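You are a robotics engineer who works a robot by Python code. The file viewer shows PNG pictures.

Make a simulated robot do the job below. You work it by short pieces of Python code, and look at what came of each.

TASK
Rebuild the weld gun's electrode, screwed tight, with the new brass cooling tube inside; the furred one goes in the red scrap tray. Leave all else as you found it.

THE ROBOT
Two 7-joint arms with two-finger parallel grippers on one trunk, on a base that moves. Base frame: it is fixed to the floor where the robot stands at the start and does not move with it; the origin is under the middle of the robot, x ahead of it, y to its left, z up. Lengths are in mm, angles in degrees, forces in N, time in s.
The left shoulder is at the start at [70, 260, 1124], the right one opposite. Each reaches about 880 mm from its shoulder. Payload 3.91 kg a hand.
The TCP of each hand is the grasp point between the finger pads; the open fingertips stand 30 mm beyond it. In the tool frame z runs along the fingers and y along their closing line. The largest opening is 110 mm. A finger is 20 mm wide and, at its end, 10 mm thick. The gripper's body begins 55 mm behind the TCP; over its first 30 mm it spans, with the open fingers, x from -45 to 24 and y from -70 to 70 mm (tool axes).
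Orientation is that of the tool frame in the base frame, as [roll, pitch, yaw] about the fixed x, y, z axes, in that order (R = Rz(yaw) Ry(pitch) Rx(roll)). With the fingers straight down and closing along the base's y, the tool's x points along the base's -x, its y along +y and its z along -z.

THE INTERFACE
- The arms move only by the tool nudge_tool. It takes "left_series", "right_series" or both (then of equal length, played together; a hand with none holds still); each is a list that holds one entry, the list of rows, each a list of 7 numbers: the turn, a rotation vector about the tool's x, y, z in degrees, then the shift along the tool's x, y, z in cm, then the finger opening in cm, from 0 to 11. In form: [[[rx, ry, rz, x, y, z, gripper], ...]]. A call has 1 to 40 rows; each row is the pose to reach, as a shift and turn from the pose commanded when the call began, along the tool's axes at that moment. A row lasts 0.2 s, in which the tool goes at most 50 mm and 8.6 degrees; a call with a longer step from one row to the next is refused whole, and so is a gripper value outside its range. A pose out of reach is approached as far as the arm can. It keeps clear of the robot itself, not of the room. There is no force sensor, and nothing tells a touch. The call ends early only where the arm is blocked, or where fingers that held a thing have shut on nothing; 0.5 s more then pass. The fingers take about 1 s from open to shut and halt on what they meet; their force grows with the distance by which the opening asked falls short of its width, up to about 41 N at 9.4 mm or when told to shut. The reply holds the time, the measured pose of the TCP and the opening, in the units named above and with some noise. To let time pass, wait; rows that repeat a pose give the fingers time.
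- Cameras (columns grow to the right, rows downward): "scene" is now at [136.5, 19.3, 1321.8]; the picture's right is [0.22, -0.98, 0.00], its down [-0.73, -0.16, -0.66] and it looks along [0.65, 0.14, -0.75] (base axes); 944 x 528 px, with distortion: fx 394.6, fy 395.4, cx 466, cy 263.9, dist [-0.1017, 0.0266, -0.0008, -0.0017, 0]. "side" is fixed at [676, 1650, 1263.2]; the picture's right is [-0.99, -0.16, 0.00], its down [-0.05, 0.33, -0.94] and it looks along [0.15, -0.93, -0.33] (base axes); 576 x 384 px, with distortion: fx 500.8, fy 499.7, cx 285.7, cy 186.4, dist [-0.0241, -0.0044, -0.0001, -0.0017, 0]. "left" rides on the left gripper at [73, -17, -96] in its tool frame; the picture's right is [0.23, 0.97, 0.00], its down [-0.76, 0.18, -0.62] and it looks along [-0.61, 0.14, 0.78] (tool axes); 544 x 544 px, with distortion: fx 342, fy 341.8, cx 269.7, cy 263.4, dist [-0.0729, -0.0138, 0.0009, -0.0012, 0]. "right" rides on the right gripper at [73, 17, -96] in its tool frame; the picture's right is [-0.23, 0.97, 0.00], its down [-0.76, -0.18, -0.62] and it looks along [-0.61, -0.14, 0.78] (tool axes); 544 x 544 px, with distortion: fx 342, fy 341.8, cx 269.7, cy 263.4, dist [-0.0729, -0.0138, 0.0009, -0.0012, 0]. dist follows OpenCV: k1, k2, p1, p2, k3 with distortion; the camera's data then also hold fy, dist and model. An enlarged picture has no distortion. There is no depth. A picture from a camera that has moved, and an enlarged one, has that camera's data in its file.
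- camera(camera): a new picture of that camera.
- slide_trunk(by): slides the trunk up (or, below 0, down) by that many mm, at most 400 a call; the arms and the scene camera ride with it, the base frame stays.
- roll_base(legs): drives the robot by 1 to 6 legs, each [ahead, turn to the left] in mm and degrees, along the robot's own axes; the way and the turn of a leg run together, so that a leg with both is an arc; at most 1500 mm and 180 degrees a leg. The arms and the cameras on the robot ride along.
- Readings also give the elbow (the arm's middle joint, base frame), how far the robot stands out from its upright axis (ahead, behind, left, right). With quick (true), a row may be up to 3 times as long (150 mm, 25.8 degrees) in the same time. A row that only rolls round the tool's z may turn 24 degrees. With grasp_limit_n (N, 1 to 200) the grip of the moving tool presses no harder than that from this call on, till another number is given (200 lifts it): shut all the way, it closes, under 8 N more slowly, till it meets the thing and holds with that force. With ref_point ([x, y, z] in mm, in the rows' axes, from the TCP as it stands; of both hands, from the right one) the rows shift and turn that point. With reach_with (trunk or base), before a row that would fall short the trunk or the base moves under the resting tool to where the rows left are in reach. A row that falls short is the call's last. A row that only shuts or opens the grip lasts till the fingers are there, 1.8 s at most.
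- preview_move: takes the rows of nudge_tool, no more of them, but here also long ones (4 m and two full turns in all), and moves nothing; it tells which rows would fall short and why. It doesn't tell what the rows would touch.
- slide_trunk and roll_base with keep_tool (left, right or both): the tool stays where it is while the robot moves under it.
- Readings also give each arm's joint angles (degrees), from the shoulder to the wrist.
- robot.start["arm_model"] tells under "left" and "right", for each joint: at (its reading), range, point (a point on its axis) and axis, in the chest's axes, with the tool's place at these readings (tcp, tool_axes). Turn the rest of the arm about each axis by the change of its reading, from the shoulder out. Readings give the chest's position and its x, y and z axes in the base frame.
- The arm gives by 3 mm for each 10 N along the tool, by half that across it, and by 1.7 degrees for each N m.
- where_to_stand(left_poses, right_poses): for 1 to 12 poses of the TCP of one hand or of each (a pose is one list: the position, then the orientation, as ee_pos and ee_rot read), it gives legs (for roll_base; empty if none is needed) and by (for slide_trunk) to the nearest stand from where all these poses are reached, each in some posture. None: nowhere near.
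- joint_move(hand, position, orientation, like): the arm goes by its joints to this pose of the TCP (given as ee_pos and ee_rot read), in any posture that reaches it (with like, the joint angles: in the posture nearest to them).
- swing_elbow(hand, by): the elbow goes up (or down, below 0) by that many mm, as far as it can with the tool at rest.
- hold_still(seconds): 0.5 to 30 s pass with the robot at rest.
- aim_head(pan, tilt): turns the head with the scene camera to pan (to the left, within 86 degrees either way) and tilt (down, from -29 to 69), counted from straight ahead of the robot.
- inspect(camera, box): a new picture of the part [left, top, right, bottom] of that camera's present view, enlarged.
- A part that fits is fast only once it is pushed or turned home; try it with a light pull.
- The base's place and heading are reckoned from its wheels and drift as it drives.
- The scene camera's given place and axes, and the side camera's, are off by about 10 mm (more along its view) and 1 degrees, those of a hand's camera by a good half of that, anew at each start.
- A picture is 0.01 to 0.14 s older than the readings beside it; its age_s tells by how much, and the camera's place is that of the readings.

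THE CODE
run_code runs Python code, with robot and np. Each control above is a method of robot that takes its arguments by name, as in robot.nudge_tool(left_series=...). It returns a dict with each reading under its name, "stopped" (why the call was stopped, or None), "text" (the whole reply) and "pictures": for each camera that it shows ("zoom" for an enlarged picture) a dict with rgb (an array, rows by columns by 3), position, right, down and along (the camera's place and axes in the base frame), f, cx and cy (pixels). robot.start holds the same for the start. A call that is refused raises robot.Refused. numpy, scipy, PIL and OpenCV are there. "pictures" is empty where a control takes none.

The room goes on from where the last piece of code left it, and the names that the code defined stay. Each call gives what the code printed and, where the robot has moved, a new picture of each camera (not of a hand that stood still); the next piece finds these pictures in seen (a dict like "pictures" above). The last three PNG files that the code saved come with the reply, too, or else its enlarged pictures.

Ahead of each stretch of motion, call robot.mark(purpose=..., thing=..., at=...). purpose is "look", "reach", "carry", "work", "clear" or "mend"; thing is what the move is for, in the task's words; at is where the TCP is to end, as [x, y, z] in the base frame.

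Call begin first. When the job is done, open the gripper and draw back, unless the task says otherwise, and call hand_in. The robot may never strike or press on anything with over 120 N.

Request:
begin()

```text
The code runs in /workdir/runs/start0.
t: 0.0
left_ee_pos: [504.4, 311.8, 1140.8]
left_ee_rot: [180.0, 0.1, -180.0]
left_width: 110.0
left_joint angles: [143.4, 30.7, -126.8, 94.3, -83.6, 43.3, 141.0]
left_elbow: [286.4, 430.5, 1385.9]
right_ee_pos: [304.0, -90.9, 1041.4]
right_ee_rot: [179.8, 0.1, 179.9]
right_width: 110.0
right_joint angles: [125.0, 14.6, -83.1, 139.9, -71.2, 32.8, -136.9]
right_elbow: [371.0, -325.8, 1343.1]
trunk travel left (down, up): [-634.0, 306.0]
robot x, y, heading: [0.4, -1.4, -0.3]
stands out: [558.0, 284.0, 515.0, 400.0]
chest position: [0.3, 0.2, 1124.3]
chest axes: [[1.0, 0.0, -0.0002], [0.0, 1.0, -0.0001], [0.0002, 0.0001, 1.0]]
head pan, tilt: [12.6, 48.4]
at 0 s; pictures: scene, right, left, side
```

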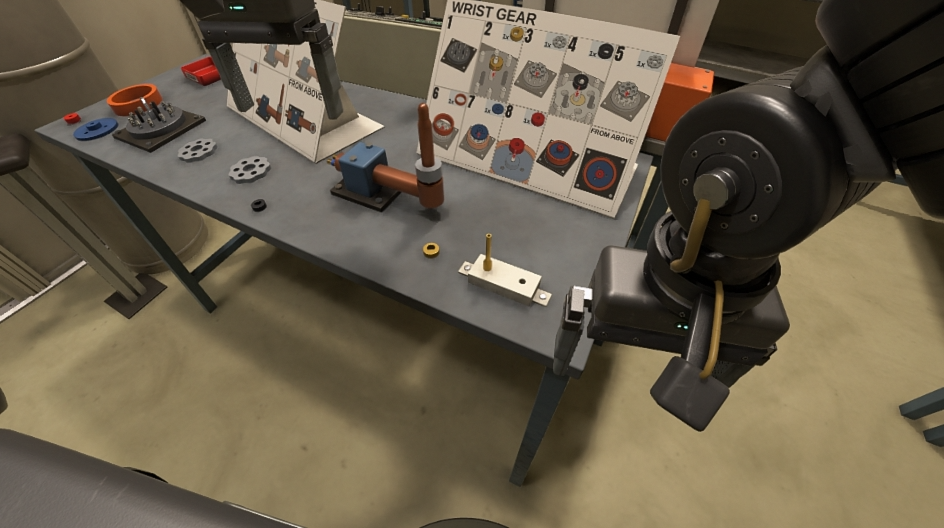

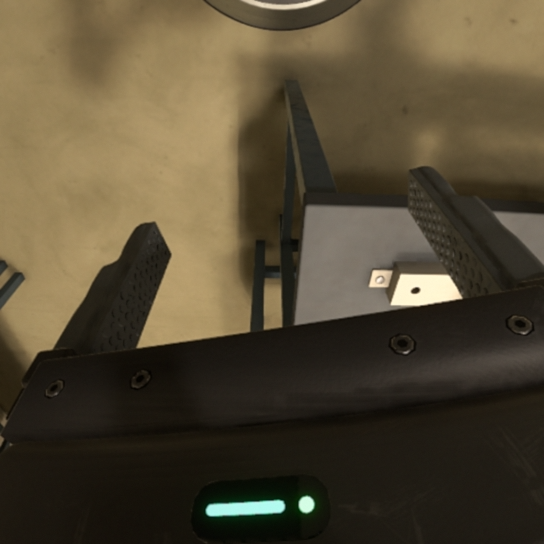

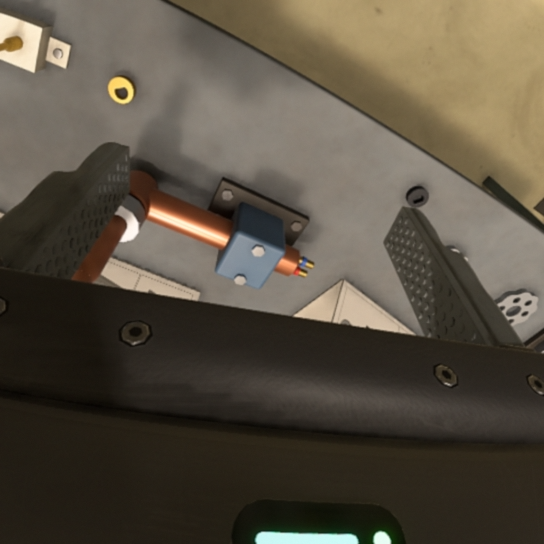

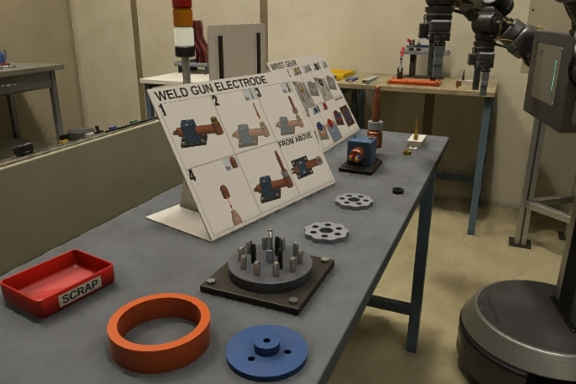

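```python
from PIL import Image
def save(p,name):
    Image.fromarray(p['rgb']).save(name)
def insp(cam,box,name):
    r=robot.inspect(camera=cam,box=box)
    p=r['pictures']['zoom']; save(p,name); return p
z1=insp('side',[140,60,340,250],'a.png')
z2=insp('scene',[320,90,470,230],'b.png')
z3=insp('scene',[410,215,570,320],'c.png')
print({k:v for k,v in z1.items() if k!='rgb'}, z1['rgb'].shape)
print(robot.start.keys()); print(robot.start['arm_model'])
```

```text
{'position': array([ 676. , 1650. , 1263.2]), 'right': array([-0.987 , -0.1605,  0.    ]), 'down': array([-0.0533,  0.3277, -0.9433]), 'along': array([ 0.1514, -0.931 , -0.332 ]), 'f': 1007.8, 'cx': 379.9, 'cy': 255.4, 'age_s': 0.115} (384, 576, 3)
dict_keys(['stopped', 'text', 't', 'left_ee_pos', 'left_ee_rot', 'left_width', 'left_joint angles', 'left_elbow', 'right_ee_pos', 'right_ee_rot', 'right_width', 'right_joint angles', 'right_elbow', 'trunk travel left (down, up)', 'robot x, y, heading', 'stands out', 'chest position', 'chest axes', 'head pan, tilt', 'pictures', 'arm_model'])
{'left': {'at': [143.37, 30.69, -126.75, 94.29, -83.65, 43.31, 141.05], 'range': [[-66.0, 170.0], [-23.0, 147.0], [-147.0, 147.0], [2.0, 144.0], [-84.0, 84.0], [-115.0, 115.0], [-172.0, 172.0]], 'point': [[69.8, 187.7, 0.1], [69.8, 260.1, 0.1], [128.1, 318.0, 78.5], [286.4, 431.8, 260.4], [462.6, 277.7, 263.0], [504.0, 311.1, 206.6], [504.0, 311.1, 151.6]], 'axis': [[0.0, -1.0, -0.0001], [-0.8026, -0.0001, 0.5966], [-0.513, -0.5104, -0.6902], [0.4608, 0.5146, -0.7231], [-0.5657, -0.4574, -0.6861], [-0.6286, 0.7777, -0.0001], [-0.0002, 0.0, 1.0]], 'slides': [False, False, False, False, False, False, False], 'tcp': [504.1, 311.1, 16.6], 'tool_axes': [[-1.0, 0.0, -0.0002], [0.0, 1.0, 0.0], [0.0002, 0.0, -1.0]]}, 'right': {'at': [125.04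, 14.58, -83.14, 139.93, -71.21, 32.79, -136.86], 'range': [[-66.0, 170.0], [-23.0, 147.0], [-147.0, 147.0], [2.0, 144.0], [-84.0, 84.0], [-115.0, 115.0], [-172.0, 172.0]], 'point': [[69.8, -187.9, 0.1], [69.8, -260.2, 0.1], [159.8, -288.8, 63.1], [373.9, -325.7, 217.8], [272.5, -119.7, 172.0], [303.2, -91.0, 106.9], [303.2, -90.9, 51.9]], 'axis': [[0.0, -1.0, -0.0001], [0.5742, 0.0001, -0.8187], [0.7923, -0.2518, 0.5557], [-0.5947, -0.1156, 0.7956], [0.6142, 0.5732, 0.5424], [-0.6827, 0.7307, 0.0008], [0.0002, 0.0013, -1.0]], 'slides': [False, False, False, False, False, False, False], 'tcp': [303.2, -90.7, -83.1], 'tool_axes': [[-1.0, 0.0014, -0.0002], [0.0014, 1.0, 0.0013], [0.0002, 0.0013, -1.0]]}}
at 0 s; pictures: a.png, b.png, c.png
```

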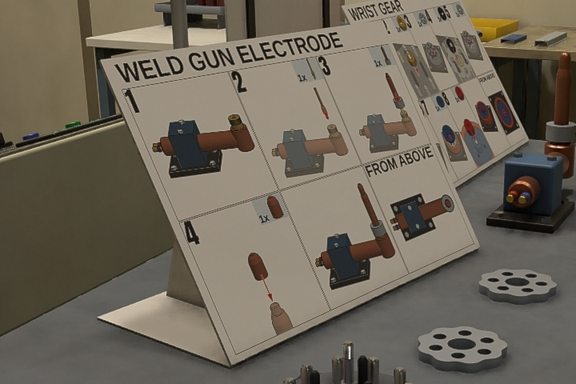

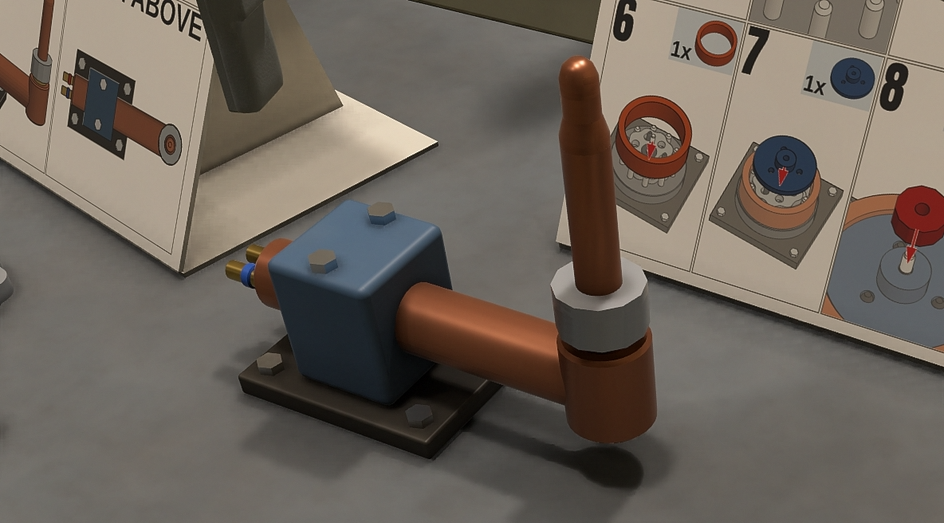

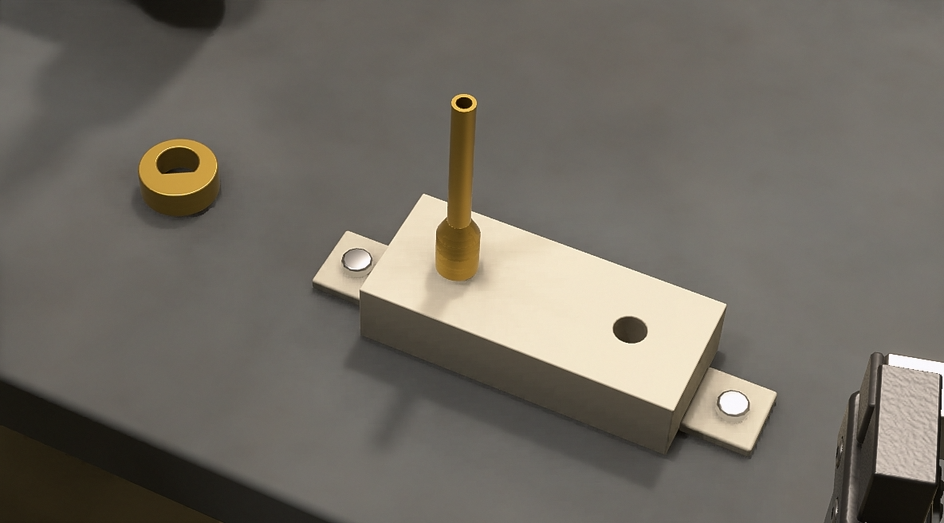

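```python
z=insp('side',[160,95,250,160],'a.png')
z=insp('side',[225,80,315,150],'b.png')
z=insp('side',[190,145,290,230],'c.png')
for n in 'abc':
    im=Image.open(n+'.png'); im.resize((im.width*2,im.height*2),Image.LANCZOS).save(n+'.png')
```

```text
at 0 s; pictures: a.png, b.png, c.png
```

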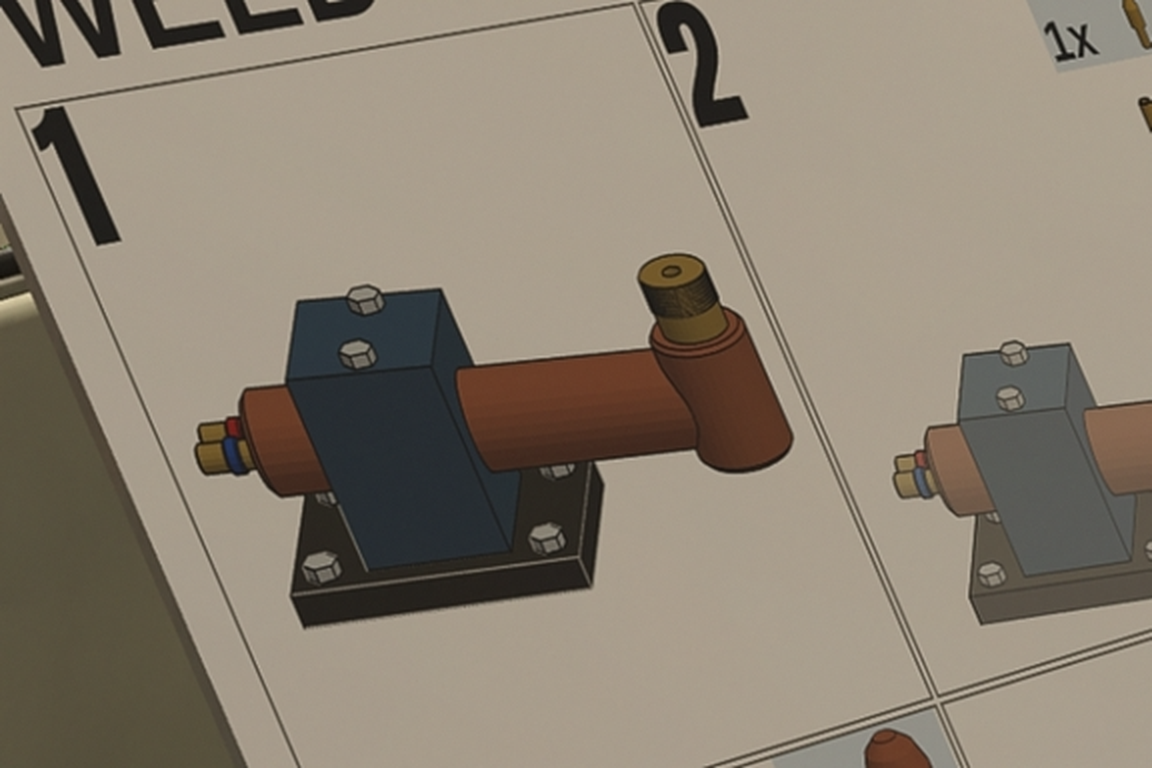

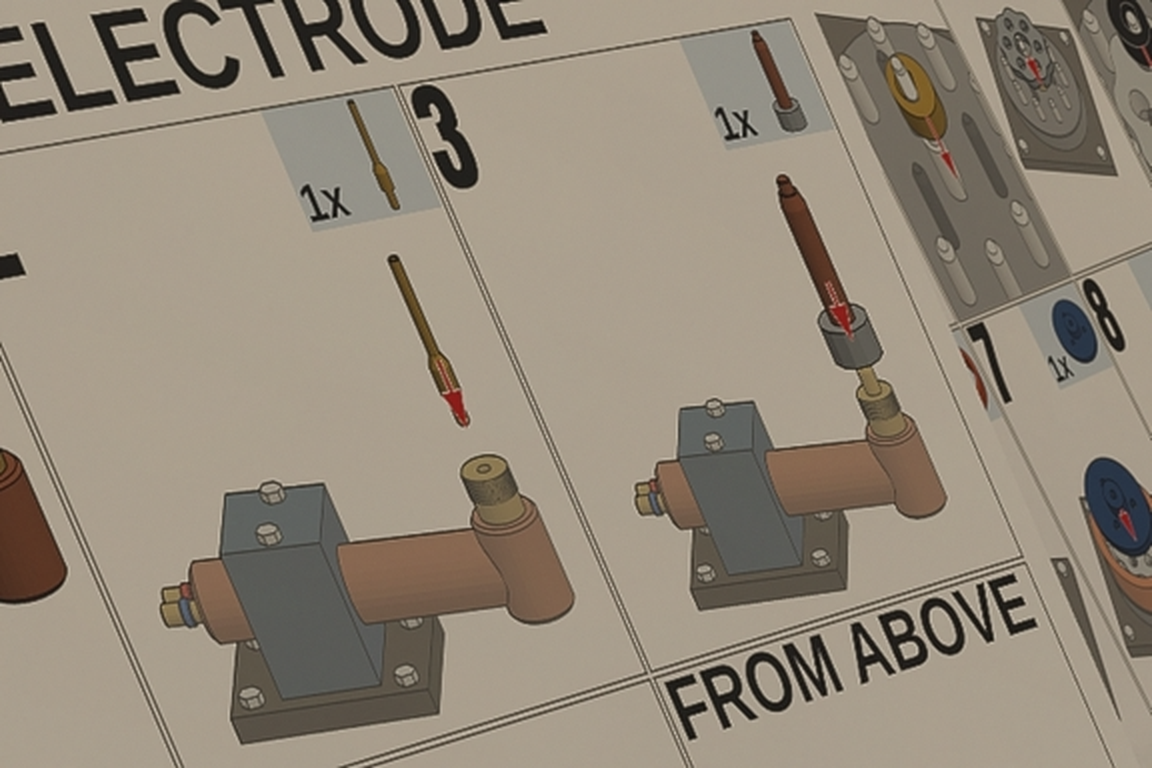

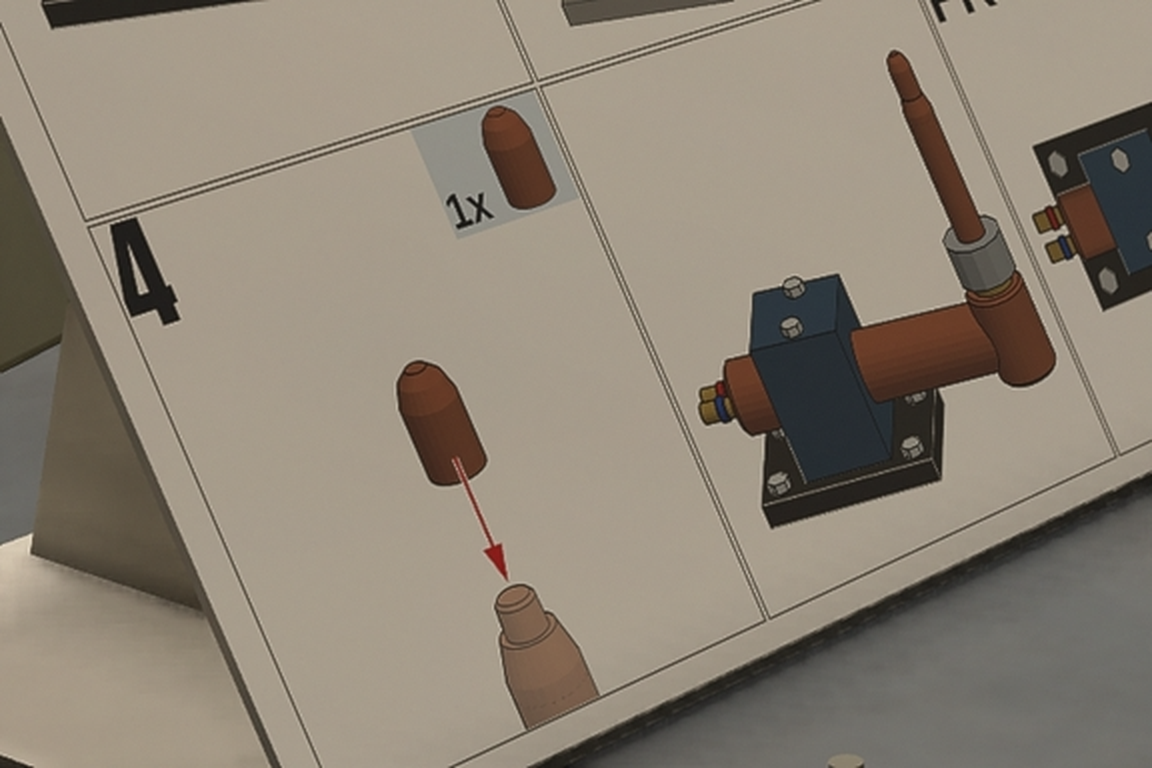

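```python
import cv2
from scipy.spatial.transform import Rotation as Rot
P0=robot.start['pictures']
for k,p in P0.items(): print(k,{a:b for a,b in p.items() if a!='rgb'})
def ray(p,u,v):
    fx=p['f']; fy=p.get('fy',fx)
    if 'dist' in p and p['dist'] is not None:
        K=np.array([[fx,0,p['cx']],[0,fy,p['cy']],[0,0,1.]])
        x,y=cv2.undistortPointsIter(np.array([[[u,v]]],float),K,np.array(p['dist'],float),None,None,(3,100,1e-9))[0,0]
    else: x,y=(u-p['cx'])/fx,(v-p['cy'])/fy
    d=x*np.array(p['right'])+y*np.array(p['down'])+np.array(p['along'])
    return np.array(p['position'],float),d/np.linalg.norm(d)
def proj(p,X):
    d=np.array(X,float)-p['position']
    c=np.array([d@p['right'],d@p['down'],d@p['along']])
    fx=p['f']; fy=p.get('fy',fx)
    K=np.array([[fx,0,p['cx']],[0,fy,p['cy']],[0,0,1.]])
    return cv2.projectPoints(c[None],np.zeros(3),np.zeros(3),K,np.array(p.get('dist',[0]*5),float))[0][0,0]
def tri(*rays):
    A=np.zeros((3,3));b=np.zeros(3)
    for o,d in rays:
        M=np.eye(3)-np.outer(d,d);A+=M;b+=M@o
    X=np.linalg.solve(A,b)
    return X,[round(float(np.linalg.norm(np.cross(X-o,d))),1) for o,d in rays]
def atz(p,u,v,z):
    o,d=ray(p,u,v);return o+d*(z-o[2])/d[2]
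np.set_printoptions(precision=1,suppress=True)
s1=insp('side',[325,80,445,180],'a.png')
im=Image.open('a.png'); im.resize((im.width*2,im.height*2),Image.LANCZOS).save('a.png')
l1=insp('left',[0,0,330,330],'b.png')
im=Image.open('b.png'); im.resize((im.width*2,im.height*2),Image.LANCZOS).save('b.png')
c1=insp('scene',[380,95,480,225],'c.png')
```

```text
scene {'position': array([ 136.5,   19.3, 1321.8]), 'right': array([ 0.2179, -0.976 ,  0.    ]), 'down': array([-0.7302, -0.163 , -0.6635]), 'along': array([ 0.6476,  0.1445, -0.7482]), 'f': 394.6, 'cx': 466.0, 'cy': 263.9, 'fy': 395.4, 'dist': array([-0.1017,  0.0266, -0.0008, -0.0017,  0.    ]), 'model': 'radial', 'age_s': 0.015}
right {'position': array([ 230.7,  -72.7, 1137.8]), 'right': array([0.2276, 0.9737, 0.0012]), 'down': array([ 0.7613, -0.1787,  0.6232]), 'along': array([ 0.6071, -0.1409, -0.7821]), 'f': 342.0, 'cx': 269.7, 'cy': 263.4, 'fy': 341.8, 'dist': array([-0.0729, -0.0138,  0.0009, -0.0012,  0.    ]), 'model': 'radial', 'age_s': 0.029}
left {'position': array([ 430.7,  295. , 1235.1]), 'right': array([-0.2274,  0.9739, -0.0013]), 'down': array([0.7614, 0.1787, 0.6232]), 'along': array([ 0.6071,  0.1407, -0.782 ]), 'f': 342.0, 'cx': 269.7, 'cy': 263.4, 'fy': 341.8, 'dist': array([-0.0729, -0.0138,  0.0009, -0.0012,  0.    ]), 'model': 'radial', 'age_s': 0.025}
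side {'position': array([ 676. , 1650. , 1263.2]), 'right': array([-0.987 , -0.1605,  0.    ]), 'down': array([-0.0533,  0.3277, -0.9433]), 'along': array([ 0.1514, -0.931 , -0.332 ]), 'f': 500.8, 'cx': 285.7, 'cy': 186.4, 'fy': 499.7, 'dist': array([-0.0241, -0.0044, -0.0001, -0.0017,  0.    ]), 'model': 'radial', 'age_s': 0.115}
at 0 s; pictures: a.png, b.png, c.png
```

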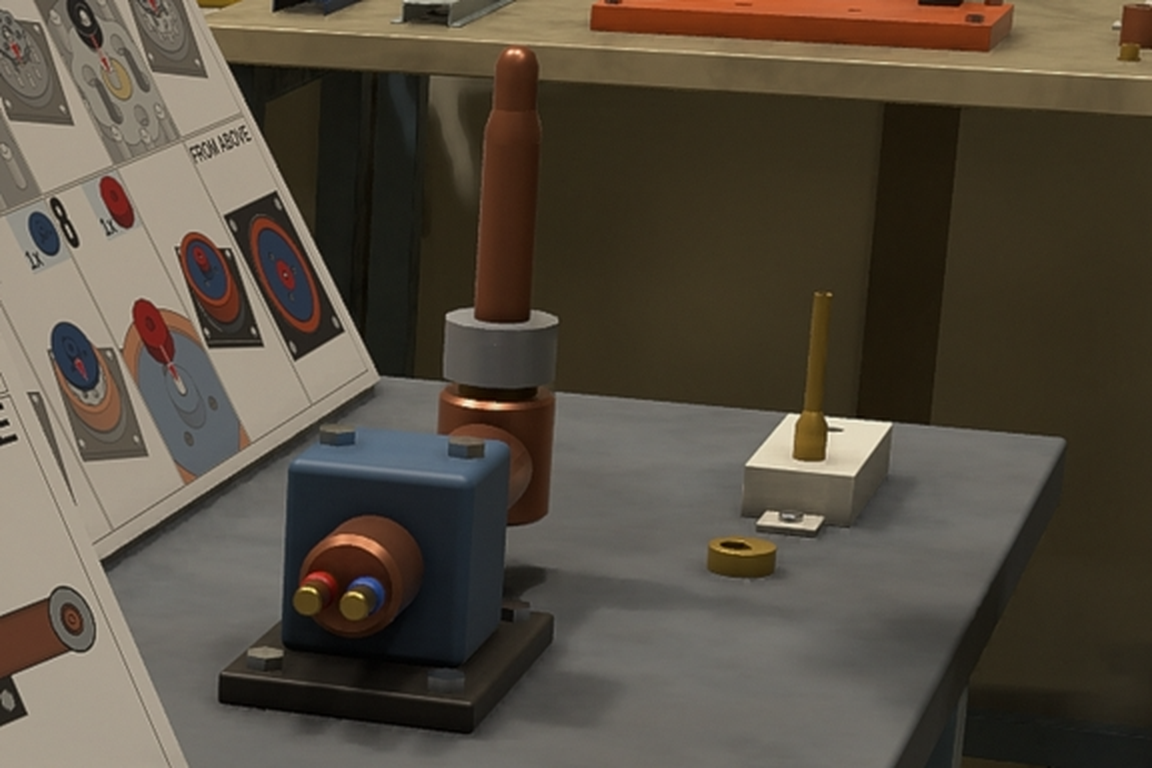

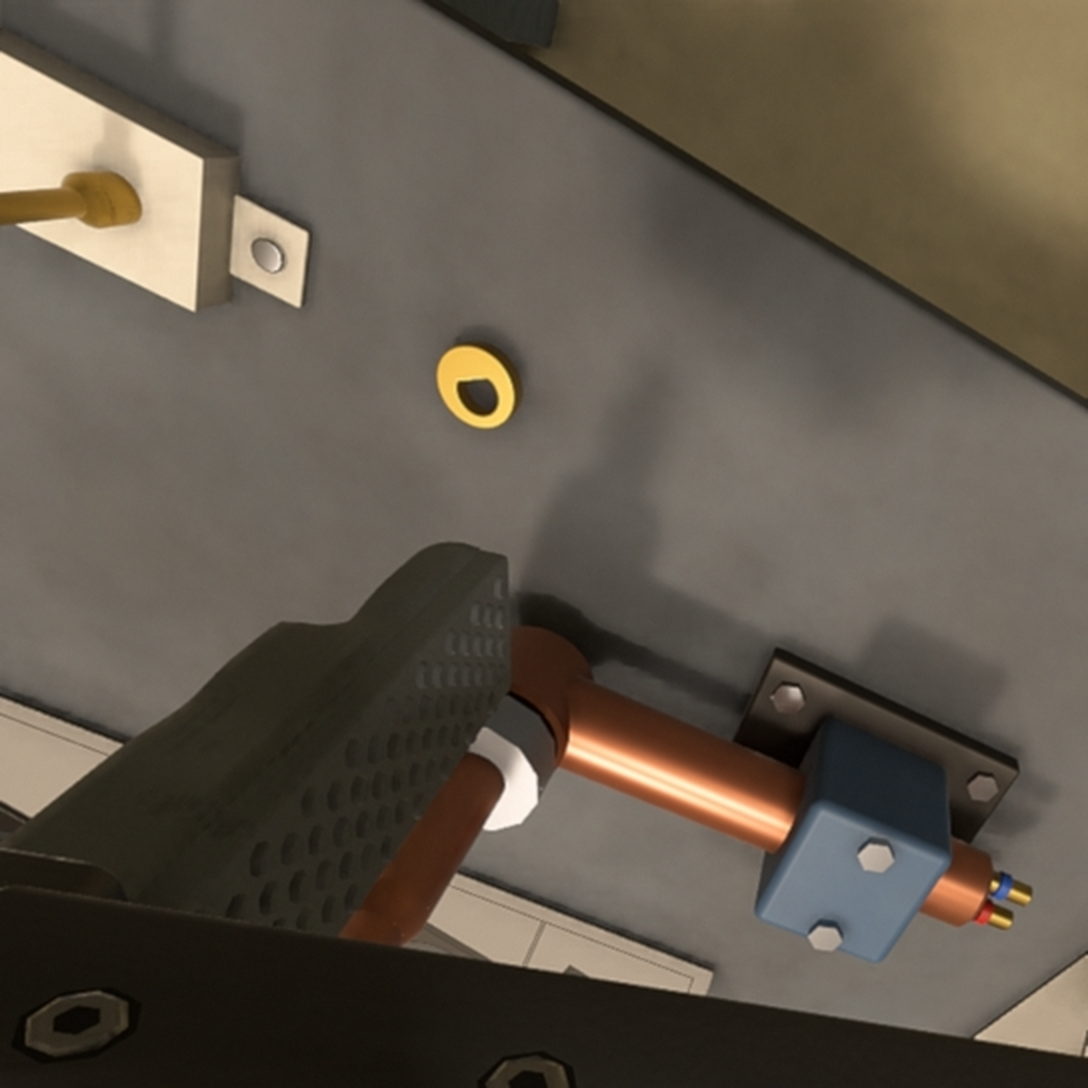

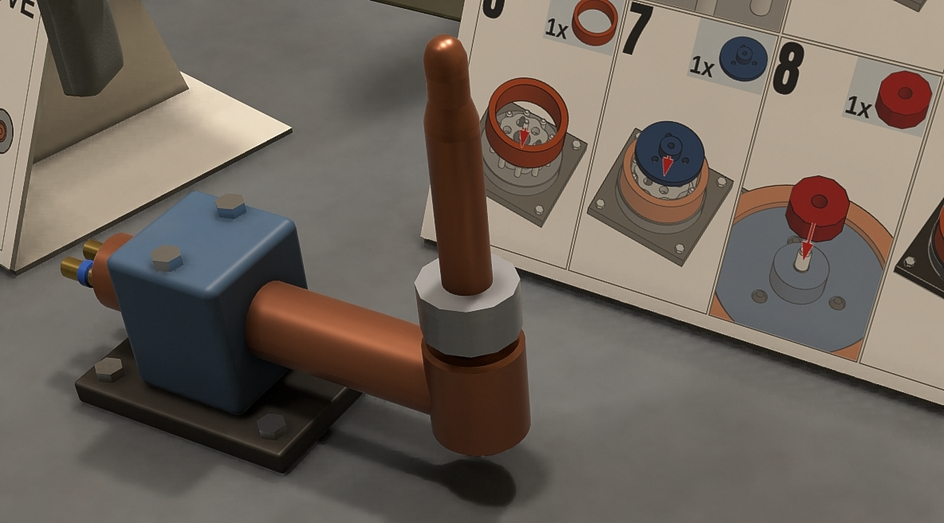

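```python
r1=insp('right',[290,180,470,340],'a.png')
im=Image.open('a.png'); im.resize((im.width*2,im.height*2),Image.LANCZOS).save('a.png')
c2=insp('scene',[30,30,290,190],'b.png')
s2=insp('side',[0,220,180,340],'c.png')
h=lambda u,v:((u+.5)/2-.5,(v+.5)/2-.5)
obs={
'bb_near':[('scene',z2,(322,258)),('side',s1,h(466,442)),('left',l1,h(877,856))],
'bb_far':[('scene',z2,(381,209)),('side',s1,h(337,429)),('left',l1,h(825,937))],
'pb_nl':[('scene',z2,(269,361)),('side',s1,h(446,675)),('left',l1,h(982,788))],
'pb_nr':[('scene',z2,(418,413)),('left',l1,h(788,698))],
'tip':[('scene',z2,(578,62)),('side',s1,h(517,47))],
'tube':[('scene',z3,(463,102)),('side',s1,h(822,294))],
'ring':[('scene',z3,(178,166)),('side',s1,h(742,545)),('left',l1,h(476,387))],
'rivL':[('scene',z3,(357,259)),('side',s1,h(791,515)),('left',l1,h(267,256))],
'bnl':[('scene',z3,(360,291)),('side',s1,h(854,476)),('left',l1,h(204,158))],
'bfl':[('scene',z3,(423,194)),('side',s1,h(745,466)),('left',l1,h(195,311))],
'bnr':[('scene',z3,(672,410)),('side',s1,h(892,422))],
}
for k,o in obs.items(): print(k,tri(*[ray(p,*uv) for c,p,uv in o]))
```

```text
bb_near (array([655.1, 332.8, 942. ]), [2.9, 6.3, 8.8])
bb_far (array([700.7, 321.1, 941.9]), [3.1, 5.9, 8.5])
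pb_nl (array([657.9, 379.7, 872.3]), [3.5, 5.9, 9.0])
pb_nr (array([619.5, 285.3, 886.8]), [4.5, 4.5])
tip (array([ 647.8,  195.5, 1060.3]), [2.3, 2.3])
tube (array([518.2,  72.6, 948.3]), [1.0, 1.0])
ring (array([543.1, 165.6, 868.5]), [4.8, 7.1, 10.4])
rivL (array([519.4, 101.4, 865.8]), [4.9, 7.2, 10.3])
bnl (array([494.7,  95.4, 881.4]), [4.3, 7.7, 10.5])
bfl (array([537.3,  84.2, 880.8]), [4.8, 7.5, 10.5])
bnr (array([477.7,   2.6, 880.5]), [0.6, 0.6])
at 0 s; pictures: a.png, b.png, c.png
```

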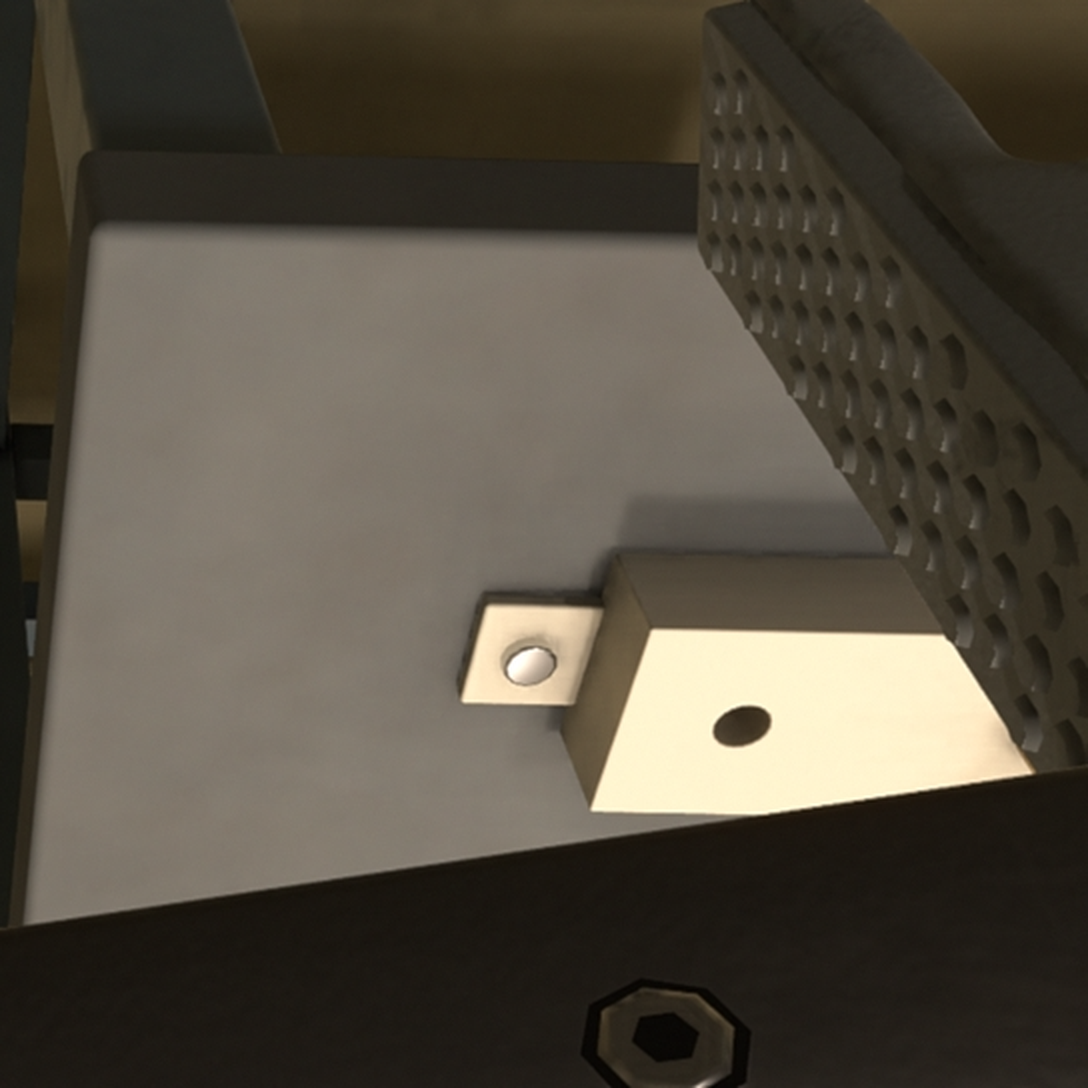

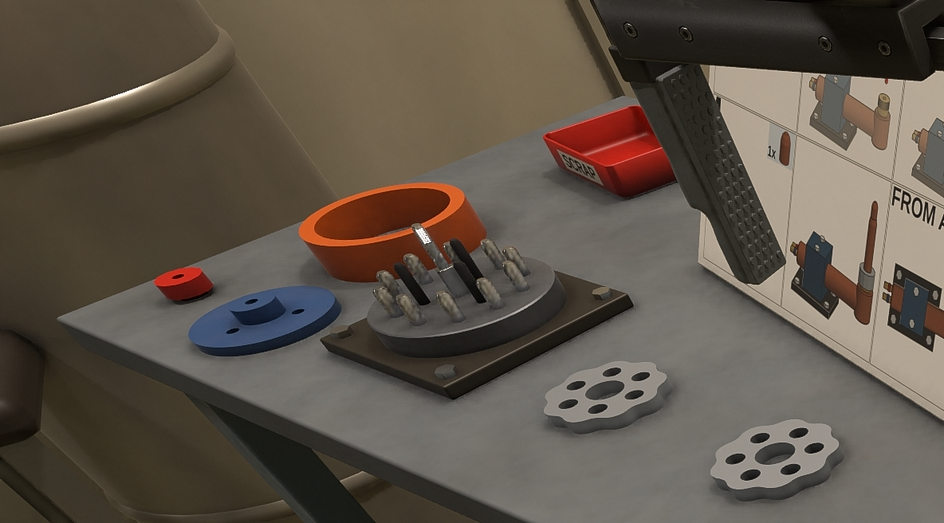

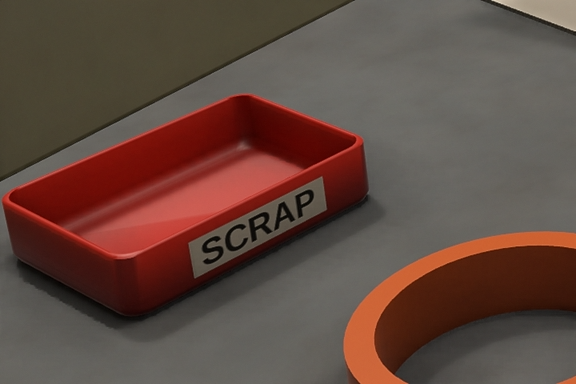

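```python
from scipy.optimize import least_squares
obs['rivR']=[('scene',z3,(733,403)),('right',r1,h(531,665))]
obs['hole']=[('scene',z3,(630,329)),('right',r1,h(742,726))]
obs['bnr'].append(('right',r1,h(651,630)))
obs['bfr']=[('scene',z3,(726,305)),('right',r1,h(591,809)),('side',s1,h(787,413))]
obs['d1']=[('scene',c2,(775,453)),('side',P0['side'],(353,200))]
obs['d2']=[('scene',c2,(605,390)),('side',P0['side'],(326.5,231))]
obs['knob']=[('scene',c2,(251,301)),('side',P0['side'],(266.5,341))]
obs['trayNL']=[('scene',c2,(545,137)),('side',s2,(126,257))]
obs['trayNR']=[('scene',c2,(612,167)),('side',s2,(360,141))]
def cray(p,uv,e):
    o,d=ray(p,*uv)
    B=np.array([p['right'],p['down'],p['along']]).T
    return o+B@e[:3], B@Rot.from_rotvec(np.radians(e[3:6])).apply(B.T@d)
cams=['scene','side','left','right']
sig={'scene':[6,6,10,.6,.6,.6],'side':[6,6,10,.6,.6,.6],'left':[3,3,5,.35,.35,.35],'right':[3,3,5,.35,.35,.35]}
def bundle(obs,extra=None):
    keys=list(obs)
    X0=np.array([tri(*[ray(p,*uv) for c,p,uv in obs[k]])[0] for k in keys])
    def f(x):
        E={c:x[6*i:6*i+6] for i,c in enumerate(cams)};X=x[24:].reshape(-1,3)
        r=[E[c]/np.array(sig[c]) for c in cams]
        for k,Xk in zip(keys,X):
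            for c,p,uv in obs[k]:
                o,d=cray(p,uv,E[c]);v=Xk-o;L=np.linalg.norm(v)
                r.append(np.cross(v,d)/np.hypot(L*1.0/p['f'],0.3))
        if extra: r.append(np.array(extra(dict(zip(keys,X)),E)))
        return np.concatenate(r)
    s=least_squares(f,np.r_[np.zeros(24),X0.ravel()],loss='soft_l1')
    E={c:s.x[6*i:6*i+6] for i,c in enumerate(cams)};X=dict(zip(keys,s.x[24:].reshape(-1,3)))
    return E,X
def extra(X,E):
    return [(X[a][2]-X[b][2])/0.3 for a,b in [('bb_near','bb_far'),('pb_nl','pb_nr'),('rivL','rivR'),('bnl','bnr'),('bnl','bfl'),('bfr','bnr'),('hole','bnr'),('d1','d2')]]
E,X=bundle(obs,extra)
np.set_printoptions(precision=2)
print(E)
np.set_printoptions(precision=1)
for k in X: print(k,X[k],tri(*[cray(p,uv,E[c]) for c,p,uv in obs[k]])[1])
```

```text
{'scene': array([ 1.47,  2.74, -7.96, -0.05, -0.44,  0.22]), 'side': array([ 2.77,  1.09, 11.46,  0.05,  0.29, -0.14]), 'left': array([ 1.55,  7.47,  4.77, -0.41,  0.26,  0.06]), 'right': array([-1.2 , -1.07, -1.25,  0.07, -0.14,  0.02])}
bb_near [653.4 337.6 945.9] [0.3, 0.2, 0.2]
bb_far [698.2 325.9 946. ] [0.3, 0.3, 0.2]
pb_nl [656.3 384.8 876.5] [0.2, 0.2, 0.4]
pb_nr [632.7 294.2 876.5] [0.1, 0.1]
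tip [ 641.5  196.9 1061.2] [0.4, 0.2]
tube [511.5  73.8 949.3] [0.3, 0.2]
ring [543.3 170.8 869.8] [0.3, 0.1, 0.2]
rivL [519.6 106.1 866.3] [0.2, 0.6, 0.5]
bnl [495.   99.6 881.2] [0.3, 0.3, 0.2]
bfl [537.5  88.9 881.2] [0.1, 0.3, 0.4]
bnr [470.8   3.6 881.3] [0.2, 0.3, 0.4]
rivR [488.5 -13.6 866.3] [0.8, 0.8]
hole [497.5  19.1 881.3] [0.7, 0.7]
bfr [512.7  -7.3 881.3] [0.4, 0.2, 0.4]
d1 [687.9 607.3 869. ] [0.2, 0.1]
d2 [733.  779.4 869. ] [0.6, 0.6]
knob [ 776.4 1137.9  879. ] [0.2, 0.1]
trayNL [1092.4 1117.1  889.8] [0.2, 0.2]
trayNR [1044.4 1004.3  889.3] [0.2, 0.2]
at 0 s; pictures: none, as the robot has not moved
```

```python
def catz(c,p,uv,z):
    o,d=cray(p,uv,E[c]);return o+d*(z-o[2])/d[2]
def onaxis(c,p,uv,xy):
    o,d=cray(p,uv,E[c]);t=((np.array(xy)-o[:2])@d[:2])/(d[:2]@d[:2]);return o+t*d
G=X['tip'][:2]
for n,a,b in [('cap',(496,80),(538,81)),('capbot',(493,107),(537,108)),('shanktop',(484,135),(540,137)),('shank',(476,310),(531,312)),('nuttop',(445,317),(559,321)),('nutbot',(443,376),(555,380)),('holdtop',(440,394),(554,398))]:
    A,B=[onaxis('side',s1,h(*q),G) for q in (a,b)];print(n,(A+B)/2,round(np.linalg.norm(A-B),1))
T=X['tube'][:2]
for n,a,b in [('tubetop',(813,294),(832,295)),('cone',(805,410),(822,411)),('bosstop',(796,428),(827,429)),('bossbot',(793,456),(825,457))]:
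    A,B=[onaxis('side',s1,h(*q),T) for q in (a,b)];print(n,(A+B)/2,round(np.linalg.norm(A-B),1))
S=P0['scene'];D=P0['side']
print('table corners',catz('right',r1,h(90,228),860),catz('scene',c2,(57,318),860),catz('scene',c2,(622,96),860))
print('weld board bottom',catz('side',D,(213,241),860),catz('side',D,(334,183),860),catz('scene',S,(318,161),860),catz('side',D,(146,216),860))
print('gear board bottom',catz('scene',z2,(557,245),860),catz('scene',S,(613,217),860))
print('weld board top right',tri(cray(S,(346,5),E['scene']),cray(z1,(360,27),E['side'])))
print('gear top right',tri(cray(S,(679,36),E['scene']),cray(D,(322,55),E['side'])))
print('legs',catz('scene',S,(518,484),0),catz('scene',S,(212,311),0),'post',catz('scene',S,(128,318),0),catz('scene',S,(167,287),0))
r=robot.camera(camera='scene');print(r['text'])
n1=insp('scene',[405,150,455,200],'a.png')
n2=insp('side',[460,0,576,384],'b.png')
n3=insp('left',[90,170,180,260],'c.png')
```

```text
cap [ 640.9  196.9 1049.2] 15.3
capbot [ 641.   196.9 1039.3] 16.0
shanktop [ 641.4  196.9 1028.8] 20.5
shank [640.4 197.  963.1] 20.4
nuttop [640.8 197.2 960.1] 42.3
nutbot [640.5 197.2 937.5] 41.8
holdtop [640.8 197.2 930.5] 42.6
tubetop [511.5  73.8 949.3] 7.4
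cone [510.8  73.9 901.6] 6.7
bosstop [510.9  73.9 894.1] 12.2
bossbot [510.9  73.9 882.4] 12.7
table corners [385.2 -76.9 860. ] [ 746.3 1320.1  860. ] [1274.5 1189.8  860. ]
weld board bottom [934.9 839.1 860. ] [738.2 473.4 860. ] [747.1 479.5 860. ] [1104.7  747.7  860. ]
gear board bottom [812.8 280.8 860. ] [ 695.9 -121.6  860. ]
weld board top right (array([ 892.4,  421.5, 1117.8]), [2.2, 2.1])
gear top right (array([ 832.7, -163.2, 1119.7]), [5.6, 5.6])
legs [426.8 -70.1   0. ] [ 783.3 1276.5    0. ] post [ 661.7 1629.4    0. ] [ 847.8 1573.7    0. ]
taken
at 0 s; pictures: a.png, b.png, c.png
```

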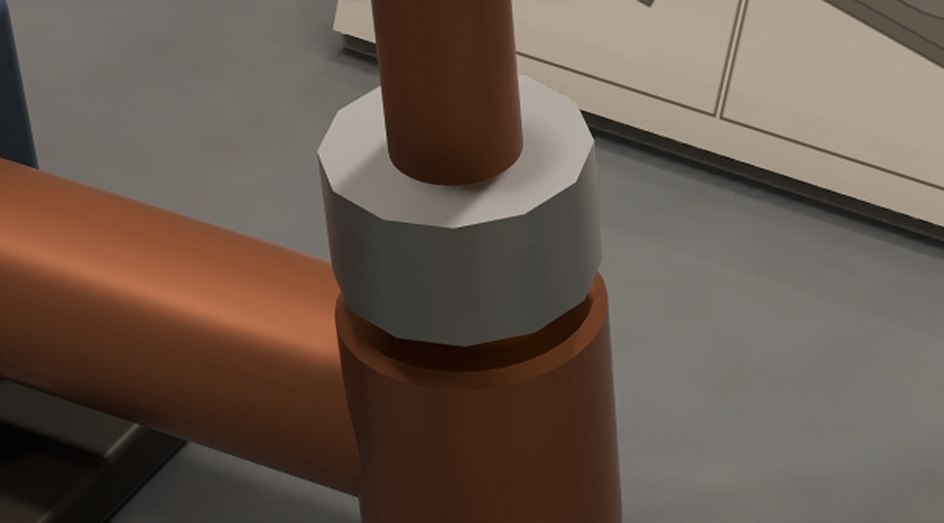

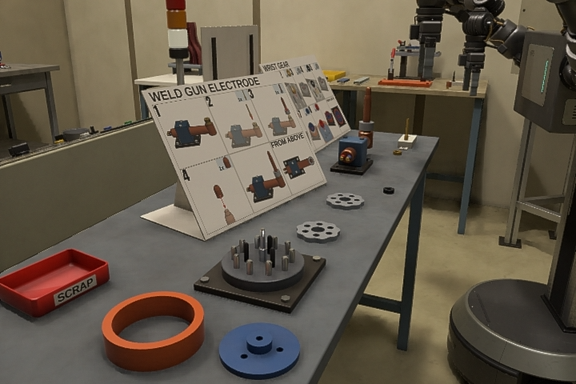

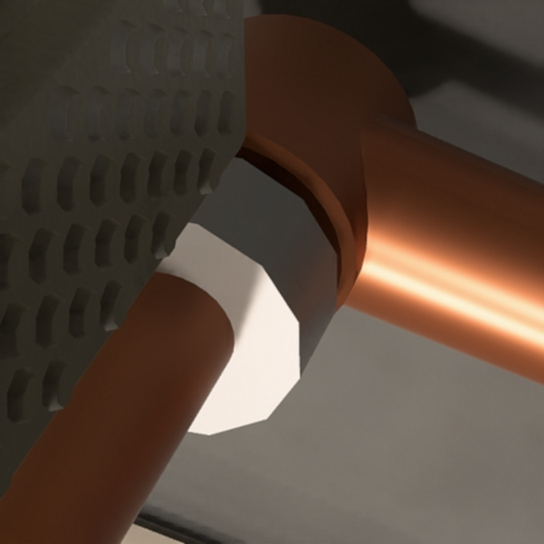

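```python
pts=np.array([catz('scene',n1,q,960) for q in [(317,153),(334,193),(381,221),(455,228),(526,213),(577,182),(595,140)]])
def circ(P):
    A=np.c_[2*P[:,:2],np.ones(len(P))];s=np.linalg.lstsq(A,(P[:,:2]**2).sum(1),rcond=None)[0];return s[:2],np.sqrt(s[2]+s[:2]@s[:2])
c,rr=circ(pts);print(c,rr,np.degrees(np.arctan2(*(pts[:,:2]-c).T[::-1]))%30)
print('tray far', catz('side',s2,(2,200),889.5),catz('side',s2,(243,94),889.5))
AM=robot.start['arm_model']
def fk(hand,q):
    m=AM[hand];R=np.eye(3);t=np.zeros(3);P=[]
    for a,p,ax,qi in zip(m['at'],m['point'],m['axis'],q):
        p=np.array(p);ax=np.array(ax);ax=ax/np.linalg.norm(ax)
        P.append(R@p+t)
        Ri=cv2.Rodrigues(ax*np.radians(qi-a))[0]
        t=R@(p-Ri@p)+t;R=R@Ri
    return R@np.array(m['tcp'])+t,R@np.array(m['tool_axes']).T,np.array(P)
def ik(hand,pos,R,q0,w=0.02):
    m=AM[hand];lo,hi=np.array(m['range']).T
    q0=np.clip(q0,lo+.1,hi-.1)
    def f(q):
        p,Rq,_=fk(hand,q)
        return np.r_[p-pos,200*cv2.Rodrigues(Rq@R.T)[0].ravel(),w*(q-q0)]
    s=least_squares(f,q0,bounds=(lo,hi))
    return s.x,np.linalg.norm(s.fun[:6])
def eul(r): return Rot.from_euler('xyz',r,degrees=True).as_matrix()
def toeul(R): return Rot.from_matrix(R).as_euler('xyz',degrees=True)
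def Rz(a): return eul([0,0,a])
def Ry(a): return eul([0,a,0])
def Rx(a): return eul([a,0,0])
DOWN=np.diag([-1.,1,-1])
def ori(yaw,tilt=0): return Rz(yaw)@Ry(-tilt)@DOWN   # fingers lean toward heading yaw by tilt
for q4 in (2,10,20,30,40,50,60):
    q=np.array(AM['left']['at']);q[3]=q4;P=fk('left',q)[2];print(q4,np.linalg.norm(P[5]-P[1]))
pose=lambda p,R:[float(x) for x in list(p)+list(toeul(R))]
for tl in (30,45,60):
    r=robot.where_to_stand(left_poses=[pose([641,197,1000],ori(-60)),pose([511,74,925],ori(-60)),pose([1095,1030,940],ori(30,tl))],right_poses=[pose([641,197,1015],ori(0)),pose([641,197,1130],ori(0))])
    print(tl,r['text'])
```

```text
[641.8 197. ] 21.648765884234123 [16.8 16.9 15.4 16.2 16.7 16.  16.4]
tray far [1176.8 1083.   889.5] [1127.9  967.1  889.5]
2 624.8111540472363
10 626.9685634918958
20 625.6403877587712
30 619.853183334364
40 609.6595862222875
50 595.1531189551903
60 576.4688092018948
30 legs: [[0.0, 63.4], [670.8, 0.0], [0.0, -123.4]]
by: 100.0
45 legs: [[0.0, 63.4], [670.8, 0.0], [0.0, -123.4]]
by: 100.0
60 legs: [[0.0, 63.4], [670.8, 0.0], [0.0, -123.4]]
by: 100.0
at 0 s; pictures: scene, side
```

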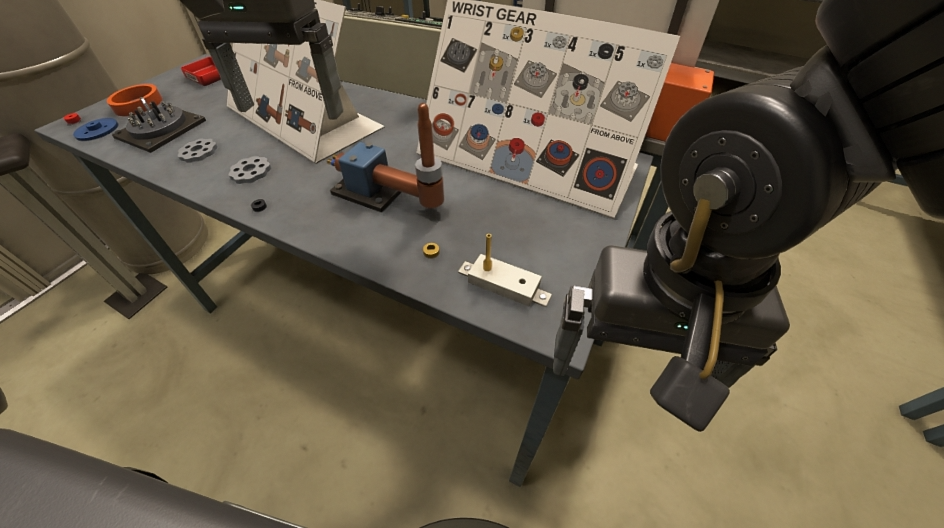

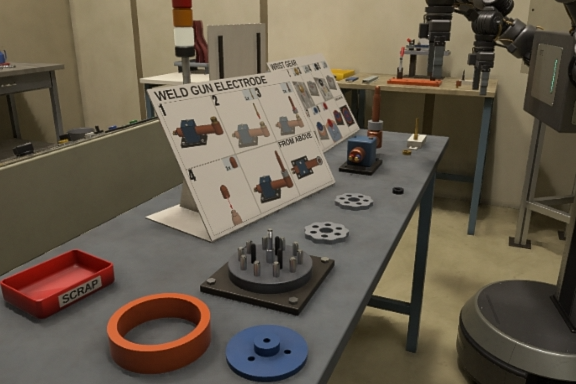

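```python
from scipy.optimize import minimize
def wv(p): return 0.968*(p[0]-385)-0.25*(p[1]+77)
def dists(s,tl=50):
    x,y,hd,z=s;c=np.array([x,y,z]);R=Rz(hd)
    L=c+R@[70,260,0];Rr=c+R@[70,-260,0]
    tr=np.array([1085,1020,915.]);d=ori(35,tl)[:,2]
    return np.array([np.linalg.norm(L-[511,74,1124]),np.linalg.norm(L-(tr-190*d)),np.linalg.norm(Rr-[641,197,1205]),np.linalg.norm(Rr-[641,197,1320]),np.linalg.norm(L-[641,197,1200])])
for wl in (-260,-230,-200):
  for hd in (-35,-45,-55,-65):
    s=minimize(lambda s:np.sum((dists([s[0],s[1],hd,1204])/560)**12),[300,600],constraints=[{'type':'ineq','fun':lambda s:(wl-wv(s))}],method='SLSQP',options={'ftol':1e-10})
    print(wl,hd,s.x,dists([*s.x,hd,1204]))
# chest box extents from side camera
for uv in [(527,33),(524,110),(556,140),(575,140),(575,40)]:
    o,d=cray(D,uv,E['side']);print(uv,[o+d*(y-o[1])/d[1] for y in (150,0,-150)])
```

```text
-260 -35 [258.8 474.5] [580.7 601.6 474.6 488.5 483.4]
-260 -45 [265.3 499.6] [565.8 581.  514.7 527.6 459.6]
-260 -55 [272.8 528.6] [552.4 566.8 555.3 567.3 438.8]
-260 -65 [279.1 552.8] [532.3 565.1 596.6 607.8 413.7]
-230 -35 [286.6 461.8] [566.6 585.2 446.4 461.2 462. ]
-230 -45 [292.9 486.4] [552.8 566.3 485.7 499.3 439.1]
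-230 -55 [300.5 515.8] [541.2 553.1 525.5 538.1 419.8]
-230 -65 [307.5 543. ] [525.3 550.2 566.5 578.3 398.4]
-200 -35 [314.2 449. ] [553.7 570.1 418.6 434.3 441.5]
-200 -45 [320.4 473.1] [541.1 553.1 456.9 471.4 419.6]
-200 -55 [328.1 502.6] [531.2 541.1 495.8 509.2 401.9]
-200 -65 [335.8 532.4] [519.  537.4 536.4 548.8 384. ]
(527, 33) [array([ 248.7,  150. , 1209.2]), array([ 205.8,    0. , 1204.2]), array([ 162.8, -150. , 1199.2])]
(524, 110) [array([225.5, 150. , 999.4]), array([180.3,   0. , 973.3]), array([ 135. , -150. ,  947.2])]
(556, 140) [array([124.9, 150. , 916.5]), array([ 69.5,   0. , 882. ]), array([  14.1, -150. ,  847.6])]
(575, 140) [array([ 73.5, 150. , 918.9]), array([ 12.9,   0. , 884.7]), array([ -47.6, -150. ,  850.5])]
(575, 40) [array([ 122.3,  150. , 1193.5]), array([  66.7,    0. , 1187. ]), array([  11. , -150. , 1180.5])]
at 0 s; pictures: none, as the robot has not moved
```

```python
from scipy.spatial.transform import Slerp
st=robot.start
CMD={hd:[np.array(st[hd+'_ee_pos'],float),eul(st[hd+'_ee_rot']),110.] for hd in ('left','right')}
def rows_of(hand,poses,base=None):
    p0,R0=(base or CMD[hand])[:2]
    return [[float(v) for v in list(np.degrees(Rot.from_matrix(R0.T@R).as_rotvec()))+list(R0.T@(np.array(p)-p0)/10)+[g/10]] for p,R,g in poses]
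def asif(p,R,s=(272,510,-45,80)):
    return Rz(-s[2])@(np.array(p,float)-[s[0],s[1],s[3]]),Rz(-s[2])@R,60
seq=[([641,197,1100],ori(-70)),([641,197,1005],ori(-70)),([641,197,1080],ori(-70)),([750,350,1250],ori(-45)),([820,650,1250],ori(0)),([880,900,1150],ori(25,25)),([1085,1020,960],ori(35,50)),([1090,1030,925],ori(35,55)),([880,900,1150],ori(25,25))]
print(robot.preview_move(left_series=[rows_of('left',[asif(*s) for s in seq])])['text'])
seq=[([641,197,1100],ori(-70)),([511,74,1030],ori(-70)),([511,74,930],ori(-70))]
print(robot.preview_move(left_series=[rows_of('left',[asif(*s) for s in seq])])['text'])
seq=[([641,197,1130],ori(-70)),([641,197,1015],ori(-70)),([641,197,1130],ori(-70)),([380,60,1130],ori(-70))]
r=robot.preview_move(right_series=[rows_of('right',[asif(*s) for s in seq])]);print(r['text'],r.keys())
def drive(legs,s=(0,0,0)):
    x,y,a=s;a=np.radians(a)
    for d,t in legs:
        t=np.radians(t)
        k=d*np.sinc(t/2/np.pi);x+=k*np.cos(a+t/2);y+=k*np.sin(a+t/2);a+=t
    return np.array([x,y,np.degrees(a)])
mk=lambda v:[[80,v[0]],[v[1],0],[120,-45-v[0]]]
s=least_squares(lambda v:drive(mk(v))[:2]-[272,510],[70,400]);LEGS=[[round(float(a),1),round(float(b),1)] for a,b in mk(s.x)];print(LEGS)
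```

```text
left hand would fall short: row 5, 6, 7, 8, 9 (row 5: joint 1, 5, 7 at its end (1 is at the shoulder); short by 129.0 mm and 19.0 degrees; another posture of the arm reaches the last pose; with reach_with the robot looks for a place from which the rows are in reach)
left hand would fall short: row 2 (row 2: the arm would meet the robot's body; short by 8.0 mm and 0.0 degrees; another posture of the arm reaches the last pose; with reach_with the robot looks for a place from which the rows are in reach)
every row is in reach dict_keys(['stopped', 'text', 'every row is in reach', 'pictures'])
[[80.0, 75.1], [454.3, 0.0], [120.0, -120.1]]
at 0 s; pictures: scene, side
```

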